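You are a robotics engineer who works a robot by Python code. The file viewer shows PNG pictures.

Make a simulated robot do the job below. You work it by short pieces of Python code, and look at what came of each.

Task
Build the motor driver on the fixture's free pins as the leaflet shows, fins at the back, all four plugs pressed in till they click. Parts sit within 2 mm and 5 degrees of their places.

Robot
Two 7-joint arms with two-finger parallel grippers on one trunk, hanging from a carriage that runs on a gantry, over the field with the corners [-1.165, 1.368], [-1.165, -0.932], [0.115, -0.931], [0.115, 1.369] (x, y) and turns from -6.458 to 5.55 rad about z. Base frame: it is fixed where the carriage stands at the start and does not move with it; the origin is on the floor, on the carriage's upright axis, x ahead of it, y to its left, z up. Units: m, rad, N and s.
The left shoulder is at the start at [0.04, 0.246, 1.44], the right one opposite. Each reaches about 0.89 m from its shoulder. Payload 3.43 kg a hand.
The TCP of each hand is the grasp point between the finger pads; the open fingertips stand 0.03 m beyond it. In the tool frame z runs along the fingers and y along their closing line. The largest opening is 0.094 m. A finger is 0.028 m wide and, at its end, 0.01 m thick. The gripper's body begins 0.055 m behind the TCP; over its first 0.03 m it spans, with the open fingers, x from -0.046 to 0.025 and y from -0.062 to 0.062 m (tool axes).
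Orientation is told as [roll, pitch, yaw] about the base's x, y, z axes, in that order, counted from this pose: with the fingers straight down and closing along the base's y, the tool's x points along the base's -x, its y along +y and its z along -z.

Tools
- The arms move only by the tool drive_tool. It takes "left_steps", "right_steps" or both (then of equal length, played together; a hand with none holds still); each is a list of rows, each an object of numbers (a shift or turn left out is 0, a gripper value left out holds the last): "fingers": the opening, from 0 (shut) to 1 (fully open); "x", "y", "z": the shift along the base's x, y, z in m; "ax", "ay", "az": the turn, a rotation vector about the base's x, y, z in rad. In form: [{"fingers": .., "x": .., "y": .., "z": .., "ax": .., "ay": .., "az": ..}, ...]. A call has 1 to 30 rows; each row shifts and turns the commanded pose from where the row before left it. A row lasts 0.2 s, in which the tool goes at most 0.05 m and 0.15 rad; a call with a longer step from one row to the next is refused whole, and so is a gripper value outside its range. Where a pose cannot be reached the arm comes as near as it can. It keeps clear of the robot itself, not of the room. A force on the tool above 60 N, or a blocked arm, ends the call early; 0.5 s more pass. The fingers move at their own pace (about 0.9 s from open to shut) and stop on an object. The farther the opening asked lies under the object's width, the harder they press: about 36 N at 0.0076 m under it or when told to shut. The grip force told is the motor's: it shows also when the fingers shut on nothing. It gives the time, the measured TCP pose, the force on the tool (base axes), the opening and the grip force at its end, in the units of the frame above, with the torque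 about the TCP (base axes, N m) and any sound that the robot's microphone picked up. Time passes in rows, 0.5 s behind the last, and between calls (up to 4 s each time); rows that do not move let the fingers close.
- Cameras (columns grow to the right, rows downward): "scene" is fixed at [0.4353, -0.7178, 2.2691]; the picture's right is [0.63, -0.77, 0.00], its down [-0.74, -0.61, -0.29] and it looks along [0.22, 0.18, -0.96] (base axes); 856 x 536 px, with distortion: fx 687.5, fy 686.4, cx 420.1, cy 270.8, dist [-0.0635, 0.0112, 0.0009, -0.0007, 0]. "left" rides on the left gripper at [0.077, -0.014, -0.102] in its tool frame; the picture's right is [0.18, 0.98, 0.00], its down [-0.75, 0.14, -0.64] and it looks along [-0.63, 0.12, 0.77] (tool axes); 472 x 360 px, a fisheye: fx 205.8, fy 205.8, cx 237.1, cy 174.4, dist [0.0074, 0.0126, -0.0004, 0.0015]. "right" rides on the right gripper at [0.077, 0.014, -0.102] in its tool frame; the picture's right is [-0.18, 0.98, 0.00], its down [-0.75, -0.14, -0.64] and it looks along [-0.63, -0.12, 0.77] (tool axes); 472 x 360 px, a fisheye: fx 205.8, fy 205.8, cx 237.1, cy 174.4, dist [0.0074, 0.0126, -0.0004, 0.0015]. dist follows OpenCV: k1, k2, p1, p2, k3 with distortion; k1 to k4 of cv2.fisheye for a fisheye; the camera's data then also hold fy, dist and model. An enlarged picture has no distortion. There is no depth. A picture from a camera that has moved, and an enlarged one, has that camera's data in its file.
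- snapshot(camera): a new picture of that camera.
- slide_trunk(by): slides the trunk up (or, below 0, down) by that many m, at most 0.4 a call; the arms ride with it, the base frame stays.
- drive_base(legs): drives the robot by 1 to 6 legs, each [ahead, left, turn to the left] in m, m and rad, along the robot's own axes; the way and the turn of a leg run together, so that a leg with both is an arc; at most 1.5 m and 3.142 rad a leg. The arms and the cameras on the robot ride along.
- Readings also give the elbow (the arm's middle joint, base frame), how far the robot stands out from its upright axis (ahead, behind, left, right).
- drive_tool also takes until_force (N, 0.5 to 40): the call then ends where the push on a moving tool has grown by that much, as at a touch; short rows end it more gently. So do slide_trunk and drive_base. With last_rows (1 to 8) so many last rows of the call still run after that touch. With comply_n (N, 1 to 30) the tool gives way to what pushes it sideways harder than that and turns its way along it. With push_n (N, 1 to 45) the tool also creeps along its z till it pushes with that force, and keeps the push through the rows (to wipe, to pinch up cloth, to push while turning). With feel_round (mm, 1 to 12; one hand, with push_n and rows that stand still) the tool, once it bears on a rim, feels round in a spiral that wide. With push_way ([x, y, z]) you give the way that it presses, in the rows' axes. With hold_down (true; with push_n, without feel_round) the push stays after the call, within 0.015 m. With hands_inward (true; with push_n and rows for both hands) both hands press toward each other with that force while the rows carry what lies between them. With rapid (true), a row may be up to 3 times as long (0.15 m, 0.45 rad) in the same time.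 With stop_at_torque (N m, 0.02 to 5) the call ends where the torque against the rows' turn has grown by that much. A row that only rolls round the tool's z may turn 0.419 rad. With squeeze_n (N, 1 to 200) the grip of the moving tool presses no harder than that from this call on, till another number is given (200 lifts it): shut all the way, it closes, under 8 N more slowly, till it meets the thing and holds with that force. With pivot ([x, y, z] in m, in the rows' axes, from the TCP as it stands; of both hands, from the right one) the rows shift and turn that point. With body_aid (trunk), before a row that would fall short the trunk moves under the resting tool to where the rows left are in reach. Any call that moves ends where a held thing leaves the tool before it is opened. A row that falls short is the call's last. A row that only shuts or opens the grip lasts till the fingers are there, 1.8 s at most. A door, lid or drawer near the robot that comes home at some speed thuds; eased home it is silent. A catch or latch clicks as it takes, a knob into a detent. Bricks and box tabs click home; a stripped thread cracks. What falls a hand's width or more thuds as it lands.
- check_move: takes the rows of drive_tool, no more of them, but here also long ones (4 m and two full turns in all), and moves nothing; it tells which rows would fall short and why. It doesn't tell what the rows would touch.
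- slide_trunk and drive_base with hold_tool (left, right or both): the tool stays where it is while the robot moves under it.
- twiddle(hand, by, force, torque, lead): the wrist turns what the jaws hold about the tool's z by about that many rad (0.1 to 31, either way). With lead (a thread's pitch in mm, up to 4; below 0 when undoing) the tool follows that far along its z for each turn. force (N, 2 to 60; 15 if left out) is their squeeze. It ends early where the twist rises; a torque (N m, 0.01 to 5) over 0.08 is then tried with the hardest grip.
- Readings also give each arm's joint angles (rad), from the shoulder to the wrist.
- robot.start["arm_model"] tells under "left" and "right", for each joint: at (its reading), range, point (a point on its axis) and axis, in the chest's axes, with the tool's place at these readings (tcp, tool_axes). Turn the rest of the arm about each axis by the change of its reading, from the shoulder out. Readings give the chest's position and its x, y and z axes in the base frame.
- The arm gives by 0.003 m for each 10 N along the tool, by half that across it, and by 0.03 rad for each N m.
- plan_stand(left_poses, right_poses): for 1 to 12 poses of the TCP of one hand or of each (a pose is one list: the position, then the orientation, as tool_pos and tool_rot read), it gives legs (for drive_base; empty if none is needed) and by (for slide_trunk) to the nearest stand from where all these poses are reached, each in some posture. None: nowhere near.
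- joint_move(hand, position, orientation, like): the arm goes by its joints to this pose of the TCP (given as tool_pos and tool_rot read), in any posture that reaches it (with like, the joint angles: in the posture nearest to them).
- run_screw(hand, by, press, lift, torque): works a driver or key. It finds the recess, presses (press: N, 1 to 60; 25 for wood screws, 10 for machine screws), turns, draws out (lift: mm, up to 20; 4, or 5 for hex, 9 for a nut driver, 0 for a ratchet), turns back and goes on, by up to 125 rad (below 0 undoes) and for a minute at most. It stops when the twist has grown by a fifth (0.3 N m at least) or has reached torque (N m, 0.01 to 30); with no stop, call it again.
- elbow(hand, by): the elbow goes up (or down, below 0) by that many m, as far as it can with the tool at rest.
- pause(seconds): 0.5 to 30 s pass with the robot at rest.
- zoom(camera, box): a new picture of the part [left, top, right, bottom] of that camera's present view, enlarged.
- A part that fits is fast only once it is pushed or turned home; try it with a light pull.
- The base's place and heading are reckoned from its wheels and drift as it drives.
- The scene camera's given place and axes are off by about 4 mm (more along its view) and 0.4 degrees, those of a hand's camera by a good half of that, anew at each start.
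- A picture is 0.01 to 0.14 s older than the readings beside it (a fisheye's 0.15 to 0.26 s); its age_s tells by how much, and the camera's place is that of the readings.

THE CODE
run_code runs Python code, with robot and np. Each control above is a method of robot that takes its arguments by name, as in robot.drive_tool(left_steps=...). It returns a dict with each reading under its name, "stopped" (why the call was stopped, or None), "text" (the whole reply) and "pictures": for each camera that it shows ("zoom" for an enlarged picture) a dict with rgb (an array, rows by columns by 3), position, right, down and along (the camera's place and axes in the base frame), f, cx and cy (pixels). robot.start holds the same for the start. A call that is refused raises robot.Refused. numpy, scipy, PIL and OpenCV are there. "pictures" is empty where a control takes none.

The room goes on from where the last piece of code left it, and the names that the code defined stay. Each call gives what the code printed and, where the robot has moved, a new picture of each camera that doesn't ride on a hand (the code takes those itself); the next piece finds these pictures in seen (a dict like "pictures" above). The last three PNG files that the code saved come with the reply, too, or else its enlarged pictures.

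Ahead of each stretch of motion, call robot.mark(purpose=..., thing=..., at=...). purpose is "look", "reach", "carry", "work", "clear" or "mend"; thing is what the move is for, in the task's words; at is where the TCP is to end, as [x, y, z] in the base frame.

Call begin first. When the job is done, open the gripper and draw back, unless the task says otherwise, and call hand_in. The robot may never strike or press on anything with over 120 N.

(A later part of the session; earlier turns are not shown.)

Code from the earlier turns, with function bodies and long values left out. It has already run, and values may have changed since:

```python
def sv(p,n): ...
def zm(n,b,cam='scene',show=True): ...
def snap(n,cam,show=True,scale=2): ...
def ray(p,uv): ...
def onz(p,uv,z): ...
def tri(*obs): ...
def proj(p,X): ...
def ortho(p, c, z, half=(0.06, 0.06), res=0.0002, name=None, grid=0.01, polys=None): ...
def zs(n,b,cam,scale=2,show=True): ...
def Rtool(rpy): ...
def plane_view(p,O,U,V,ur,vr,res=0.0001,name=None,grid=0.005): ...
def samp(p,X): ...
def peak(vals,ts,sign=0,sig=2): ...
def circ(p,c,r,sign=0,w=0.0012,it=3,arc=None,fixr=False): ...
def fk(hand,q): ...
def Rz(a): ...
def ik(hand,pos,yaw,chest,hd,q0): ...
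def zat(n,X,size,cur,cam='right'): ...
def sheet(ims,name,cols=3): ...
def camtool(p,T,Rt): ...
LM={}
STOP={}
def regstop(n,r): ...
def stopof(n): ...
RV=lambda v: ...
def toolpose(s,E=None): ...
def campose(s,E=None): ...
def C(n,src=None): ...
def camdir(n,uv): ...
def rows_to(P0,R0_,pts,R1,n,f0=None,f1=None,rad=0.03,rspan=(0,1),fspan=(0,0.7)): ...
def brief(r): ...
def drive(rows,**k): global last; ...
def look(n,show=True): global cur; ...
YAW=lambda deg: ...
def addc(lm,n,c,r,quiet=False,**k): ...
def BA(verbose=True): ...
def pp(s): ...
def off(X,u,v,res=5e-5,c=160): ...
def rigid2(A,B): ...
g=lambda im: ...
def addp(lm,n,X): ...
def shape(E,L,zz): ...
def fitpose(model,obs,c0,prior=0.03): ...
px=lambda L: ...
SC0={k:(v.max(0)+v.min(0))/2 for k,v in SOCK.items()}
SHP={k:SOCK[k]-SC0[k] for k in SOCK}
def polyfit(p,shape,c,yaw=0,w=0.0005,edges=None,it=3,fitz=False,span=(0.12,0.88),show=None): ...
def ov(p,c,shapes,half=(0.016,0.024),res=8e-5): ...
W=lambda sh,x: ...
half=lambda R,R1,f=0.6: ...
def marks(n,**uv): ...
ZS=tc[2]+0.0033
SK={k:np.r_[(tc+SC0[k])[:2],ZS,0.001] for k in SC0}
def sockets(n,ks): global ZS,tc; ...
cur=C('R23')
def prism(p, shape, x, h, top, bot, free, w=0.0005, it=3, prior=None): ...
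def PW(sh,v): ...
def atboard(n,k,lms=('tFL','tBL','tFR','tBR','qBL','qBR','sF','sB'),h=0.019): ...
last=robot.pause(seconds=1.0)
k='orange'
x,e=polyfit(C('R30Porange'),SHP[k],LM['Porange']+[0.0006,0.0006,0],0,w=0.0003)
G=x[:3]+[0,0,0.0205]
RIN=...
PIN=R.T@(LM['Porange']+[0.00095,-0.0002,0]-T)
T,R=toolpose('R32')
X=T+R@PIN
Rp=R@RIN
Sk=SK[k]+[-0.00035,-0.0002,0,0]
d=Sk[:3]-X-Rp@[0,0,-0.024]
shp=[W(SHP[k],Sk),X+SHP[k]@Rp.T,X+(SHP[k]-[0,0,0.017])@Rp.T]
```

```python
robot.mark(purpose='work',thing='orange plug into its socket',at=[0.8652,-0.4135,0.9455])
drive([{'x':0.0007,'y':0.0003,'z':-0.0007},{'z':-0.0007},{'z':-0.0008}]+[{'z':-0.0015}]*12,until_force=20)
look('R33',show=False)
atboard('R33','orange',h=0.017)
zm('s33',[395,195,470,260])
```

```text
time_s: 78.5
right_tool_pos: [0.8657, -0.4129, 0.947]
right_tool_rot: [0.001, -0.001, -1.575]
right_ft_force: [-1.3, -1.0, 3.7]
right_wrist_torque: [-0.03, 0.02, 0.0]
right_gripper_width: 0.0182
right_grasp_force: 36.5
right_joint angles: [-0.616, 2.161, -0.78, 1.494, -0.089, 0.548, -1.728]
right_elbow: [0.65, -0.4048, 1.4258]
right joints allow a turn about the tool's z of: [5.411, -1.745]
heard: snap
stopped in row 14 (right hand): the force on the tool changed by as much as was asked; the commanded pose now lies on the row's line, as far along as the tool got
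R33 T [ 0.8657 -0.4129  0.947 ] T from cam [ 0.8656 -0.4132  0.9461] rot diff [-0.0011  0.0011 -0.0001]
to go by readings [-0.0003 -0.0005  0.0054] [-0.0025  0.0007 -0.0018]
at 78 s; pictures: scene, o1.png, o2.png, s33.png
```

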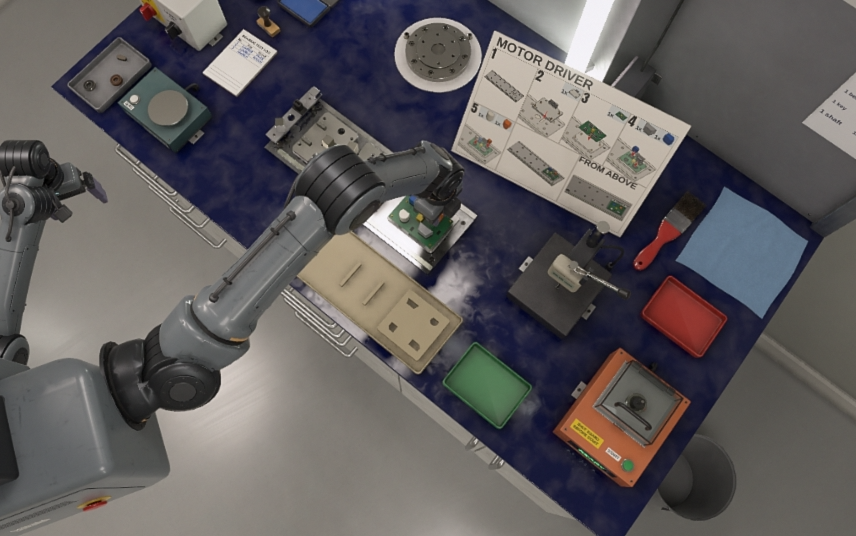

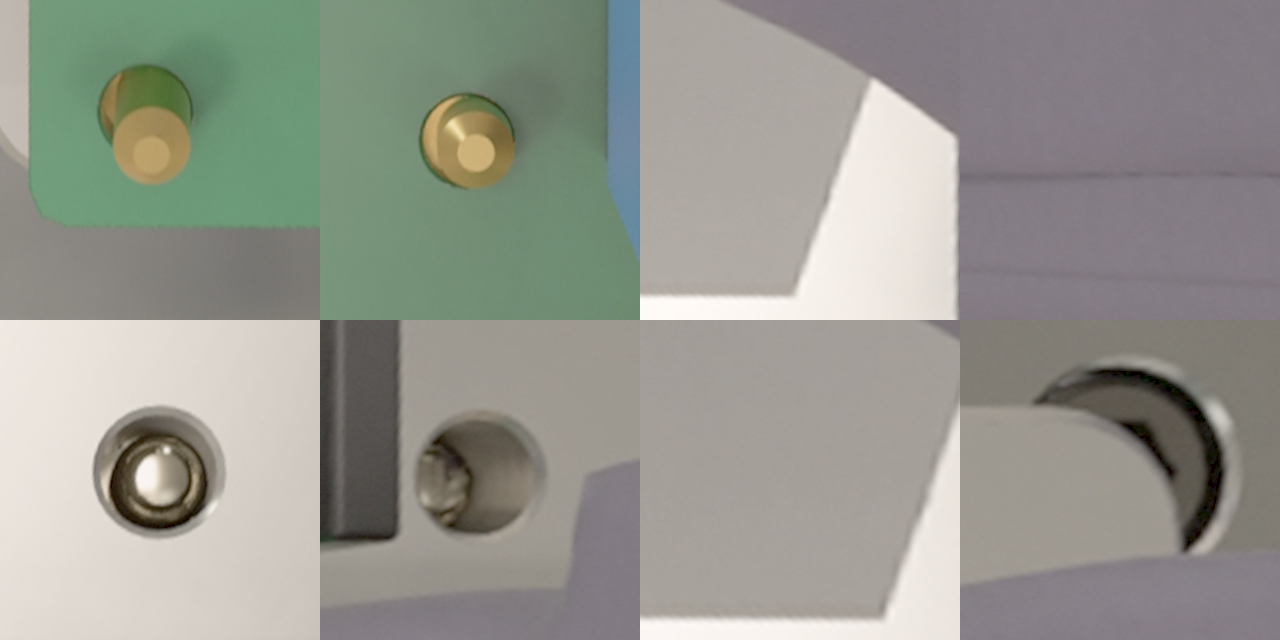

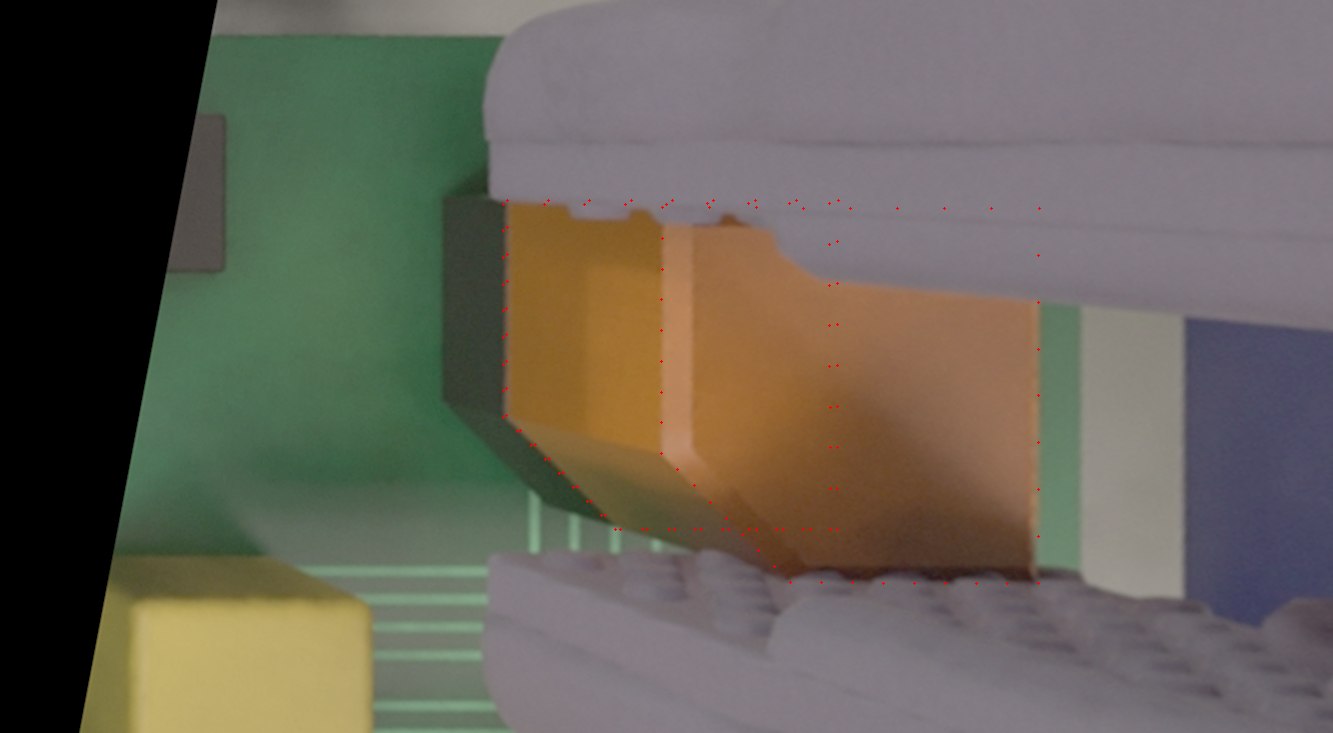

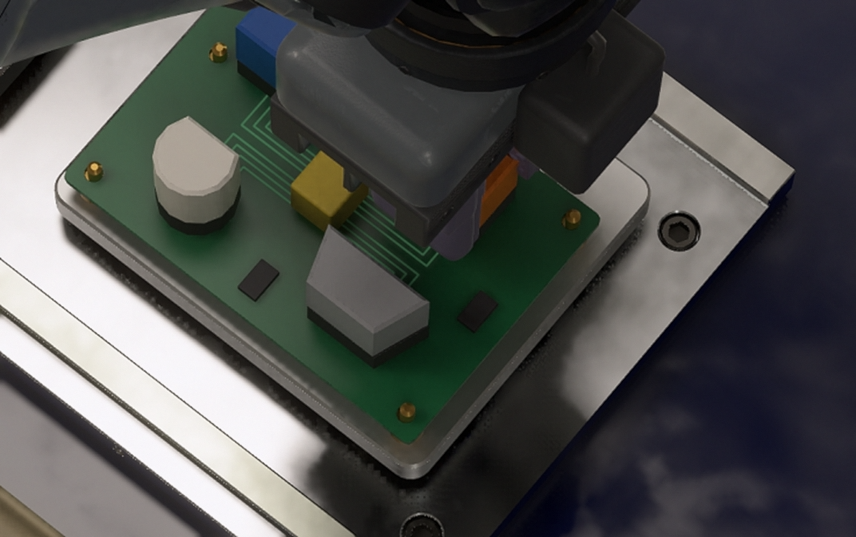

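```python
T,R=toolpose('R33')
robot.mark(purpose='clear',thing='orange plug and the finished motor driver',at=[0.63,-0.46,1.03])
drive([{'fingers':0.0245/0.094}])
drive(rows_to(T,R,[[T[0],T[1],1.01],[0.63,-0.46,1.03]],R,9,rad=0.03,f1=0.094,fspan=(0.2,1))+[{},{}])
look('R34',show=False)
zm('s34',[385,185,475,265])
ims=[g(zat('R34'+n,X,36,cur)['rgb']) for n,X in dict(w=[0.822,-0.36,0.912],g=[0.824,-0.414,0.912],b=[0.866,-0.36,0.912],o=[0.866,-0.414,0.912],fl=[0.81,-0.338,0.89],fr=[0.81,-0.436,0.89]).items()]
sheet([np.rot90(i) for i in ims],'o1',3)
sockets('s30',['orange']);b0=SK['orange'][:3]-SC0['orange']
shp=[]
for kk,h in dict(grey=0.017,blue=0.021,white=0.019,orange=0.017).items(): shp+=PW(SHP[kk],np.r_[b0+SC0[kk]+[0,0,h],0,0,0.001,h])[:1]
ov(C('s34'),b0,shp,half=(0.05,0.07),res=1e-4).save('o2.png')
for kk in['BR','BL']: print(kk,(circ(C('s34'),LM['q'+kk],0.0032,sign=1,w=0.0007)[0]-LM['f'+kk])*1000)
```

```text
time_s: 79.4
right_tool_pos: [0.8668, -0.4122, 0.9449]
right_tool_rot: [0.001, -0.001, -1.575]
right_ft_force: [0.2, 1.1, -0.7]
right_mean force: [-0.65, -0.35, 1.38]
right_wrist_torque: [0.01, 0.0, 0.02]
right_gripper_width: 0.0244
right_grasp_force: 0.1
right_joint angles: [-0.621, 2.159, -0.775, 1.489, -0.091, 0.548, -1.726]
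right_elbow: [0.6478, -0.4012, 1.4257]
right joints allow a turn about the tool's z of: [5.411, -1.745]
time_s: 81.7
right_tool_pos: [0.6304, -0.4596, 1.0294]
right_tool_rot: [0.002, 0.007, -1.573]
right_ft_force: [0.1, -0.1, 0.1]
right_mean force: [-0.3, 0.07, -0.21]
right_wrist_torque: [0.05, 0.0, 0.0]
right_gripper_width: 0.094
right_grasp_force: 0.1
right_joint angles: [0.017, 2.55, -1.354, 2.377, -0.133, 0.187, -1.934]
right_elbow: [0.5231, -0.4639, 1.5649]
right joints allow a turn about the tool's z of: [5.061, -1.047]
R34 T [ 0.6304 -0.4596  1.0294] T from cam [ 0.6295 -0.4589  1.03  ] rot diff [ 0.0002 -0.0016 -0.0001]
orange [ 0.8655 -0.4141  0.9078  0.001 ] moved [-0.337   0.3818  0.     -0.9951]
BR [-0.2009  0.1754 10.3888]
BL [-0.2231  0.1849 10.3888]
at 82 s; pictures: scene, s34.png, o1.png, o2.png
```

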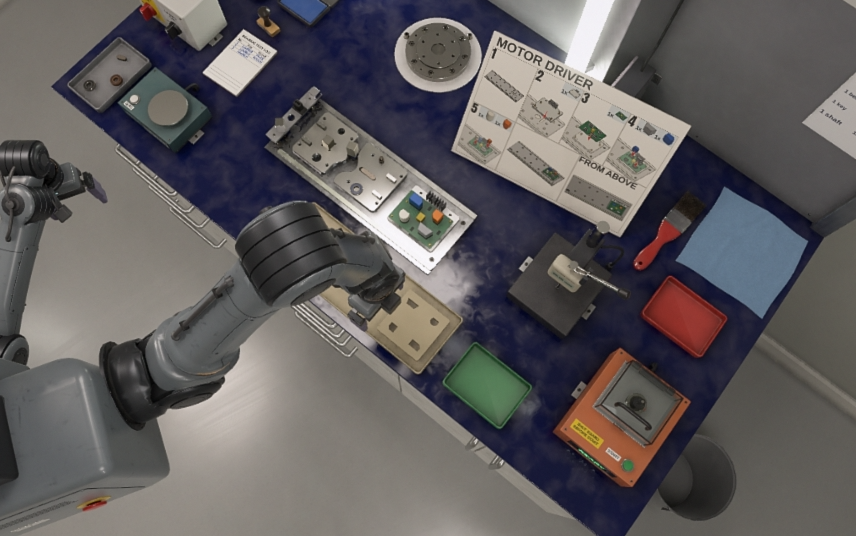

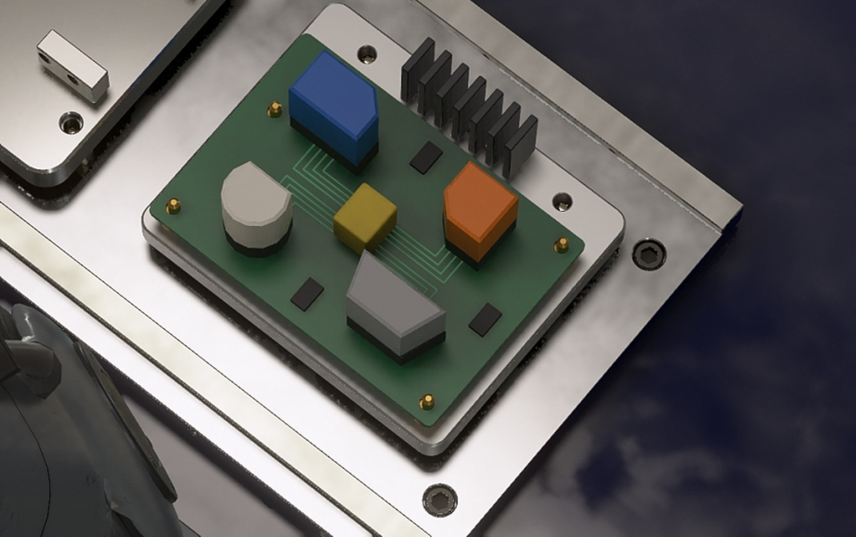

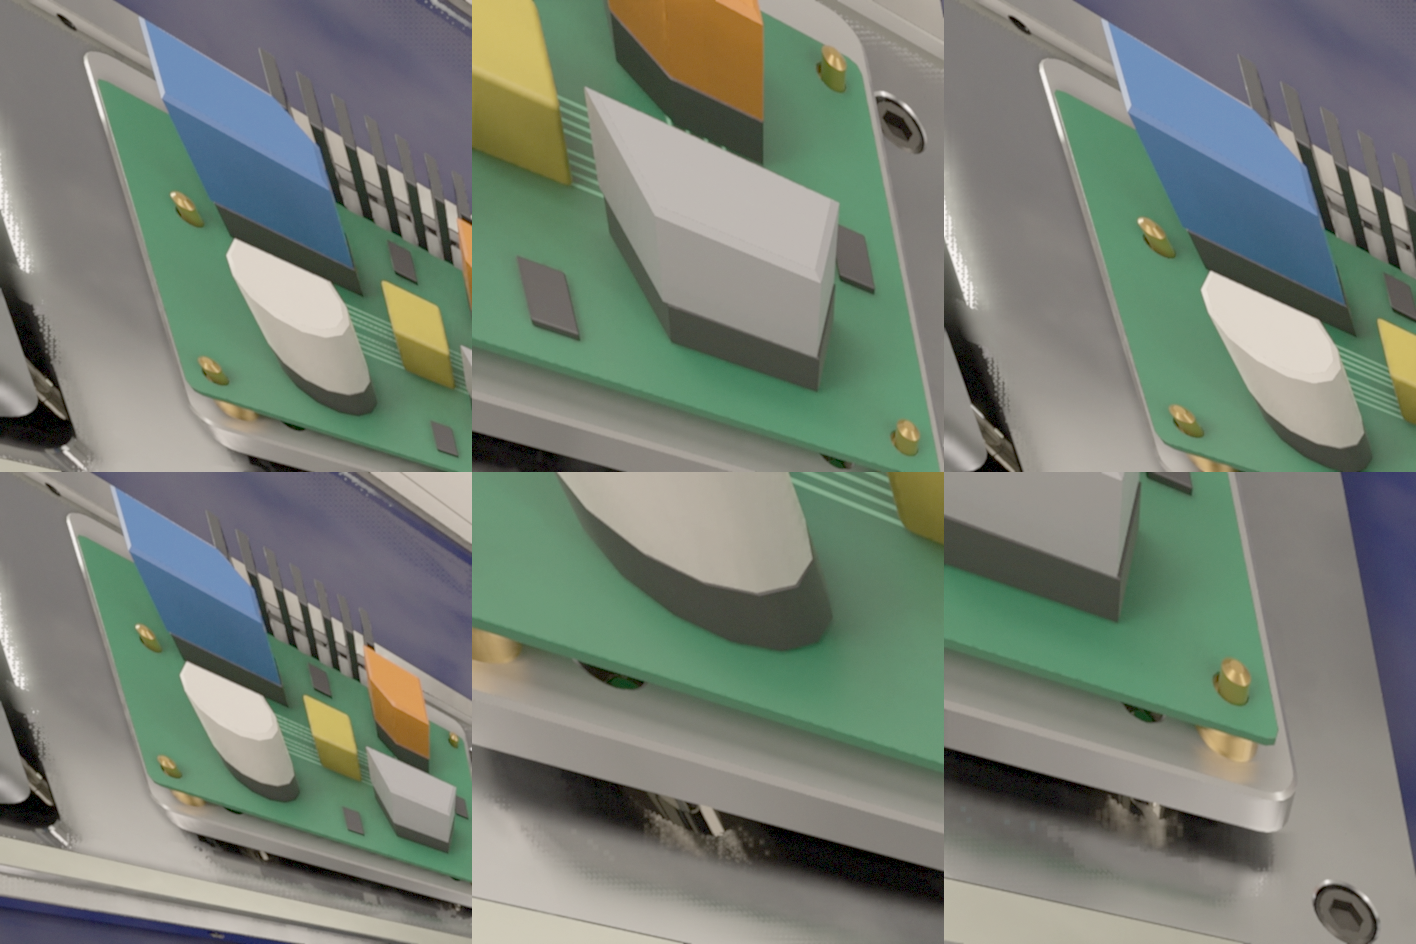

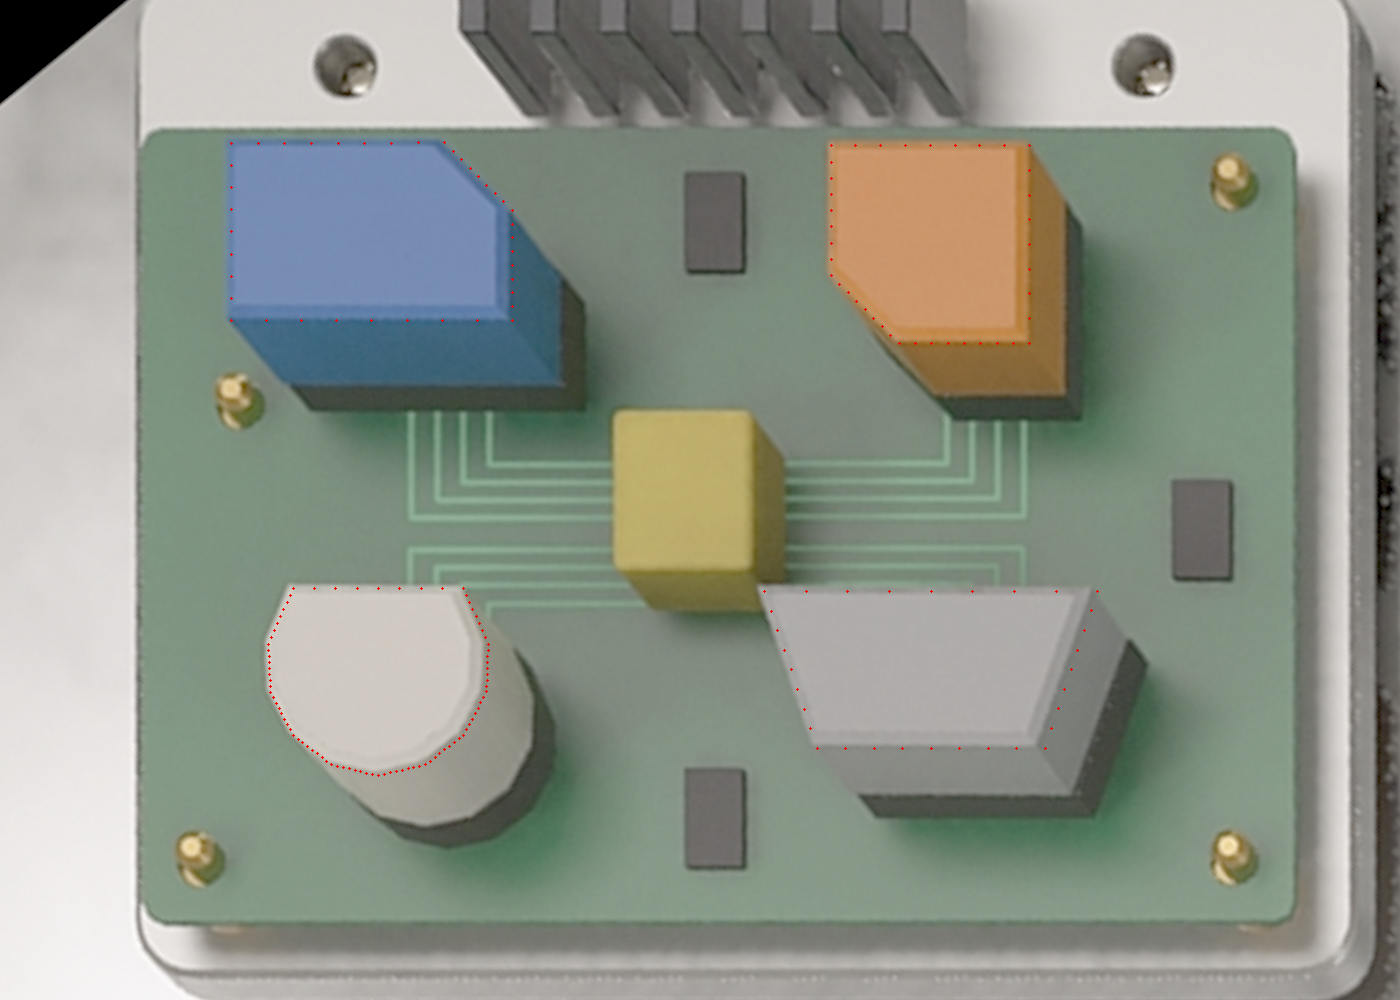

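Request:
hand_in()

```text
Handed in.
```

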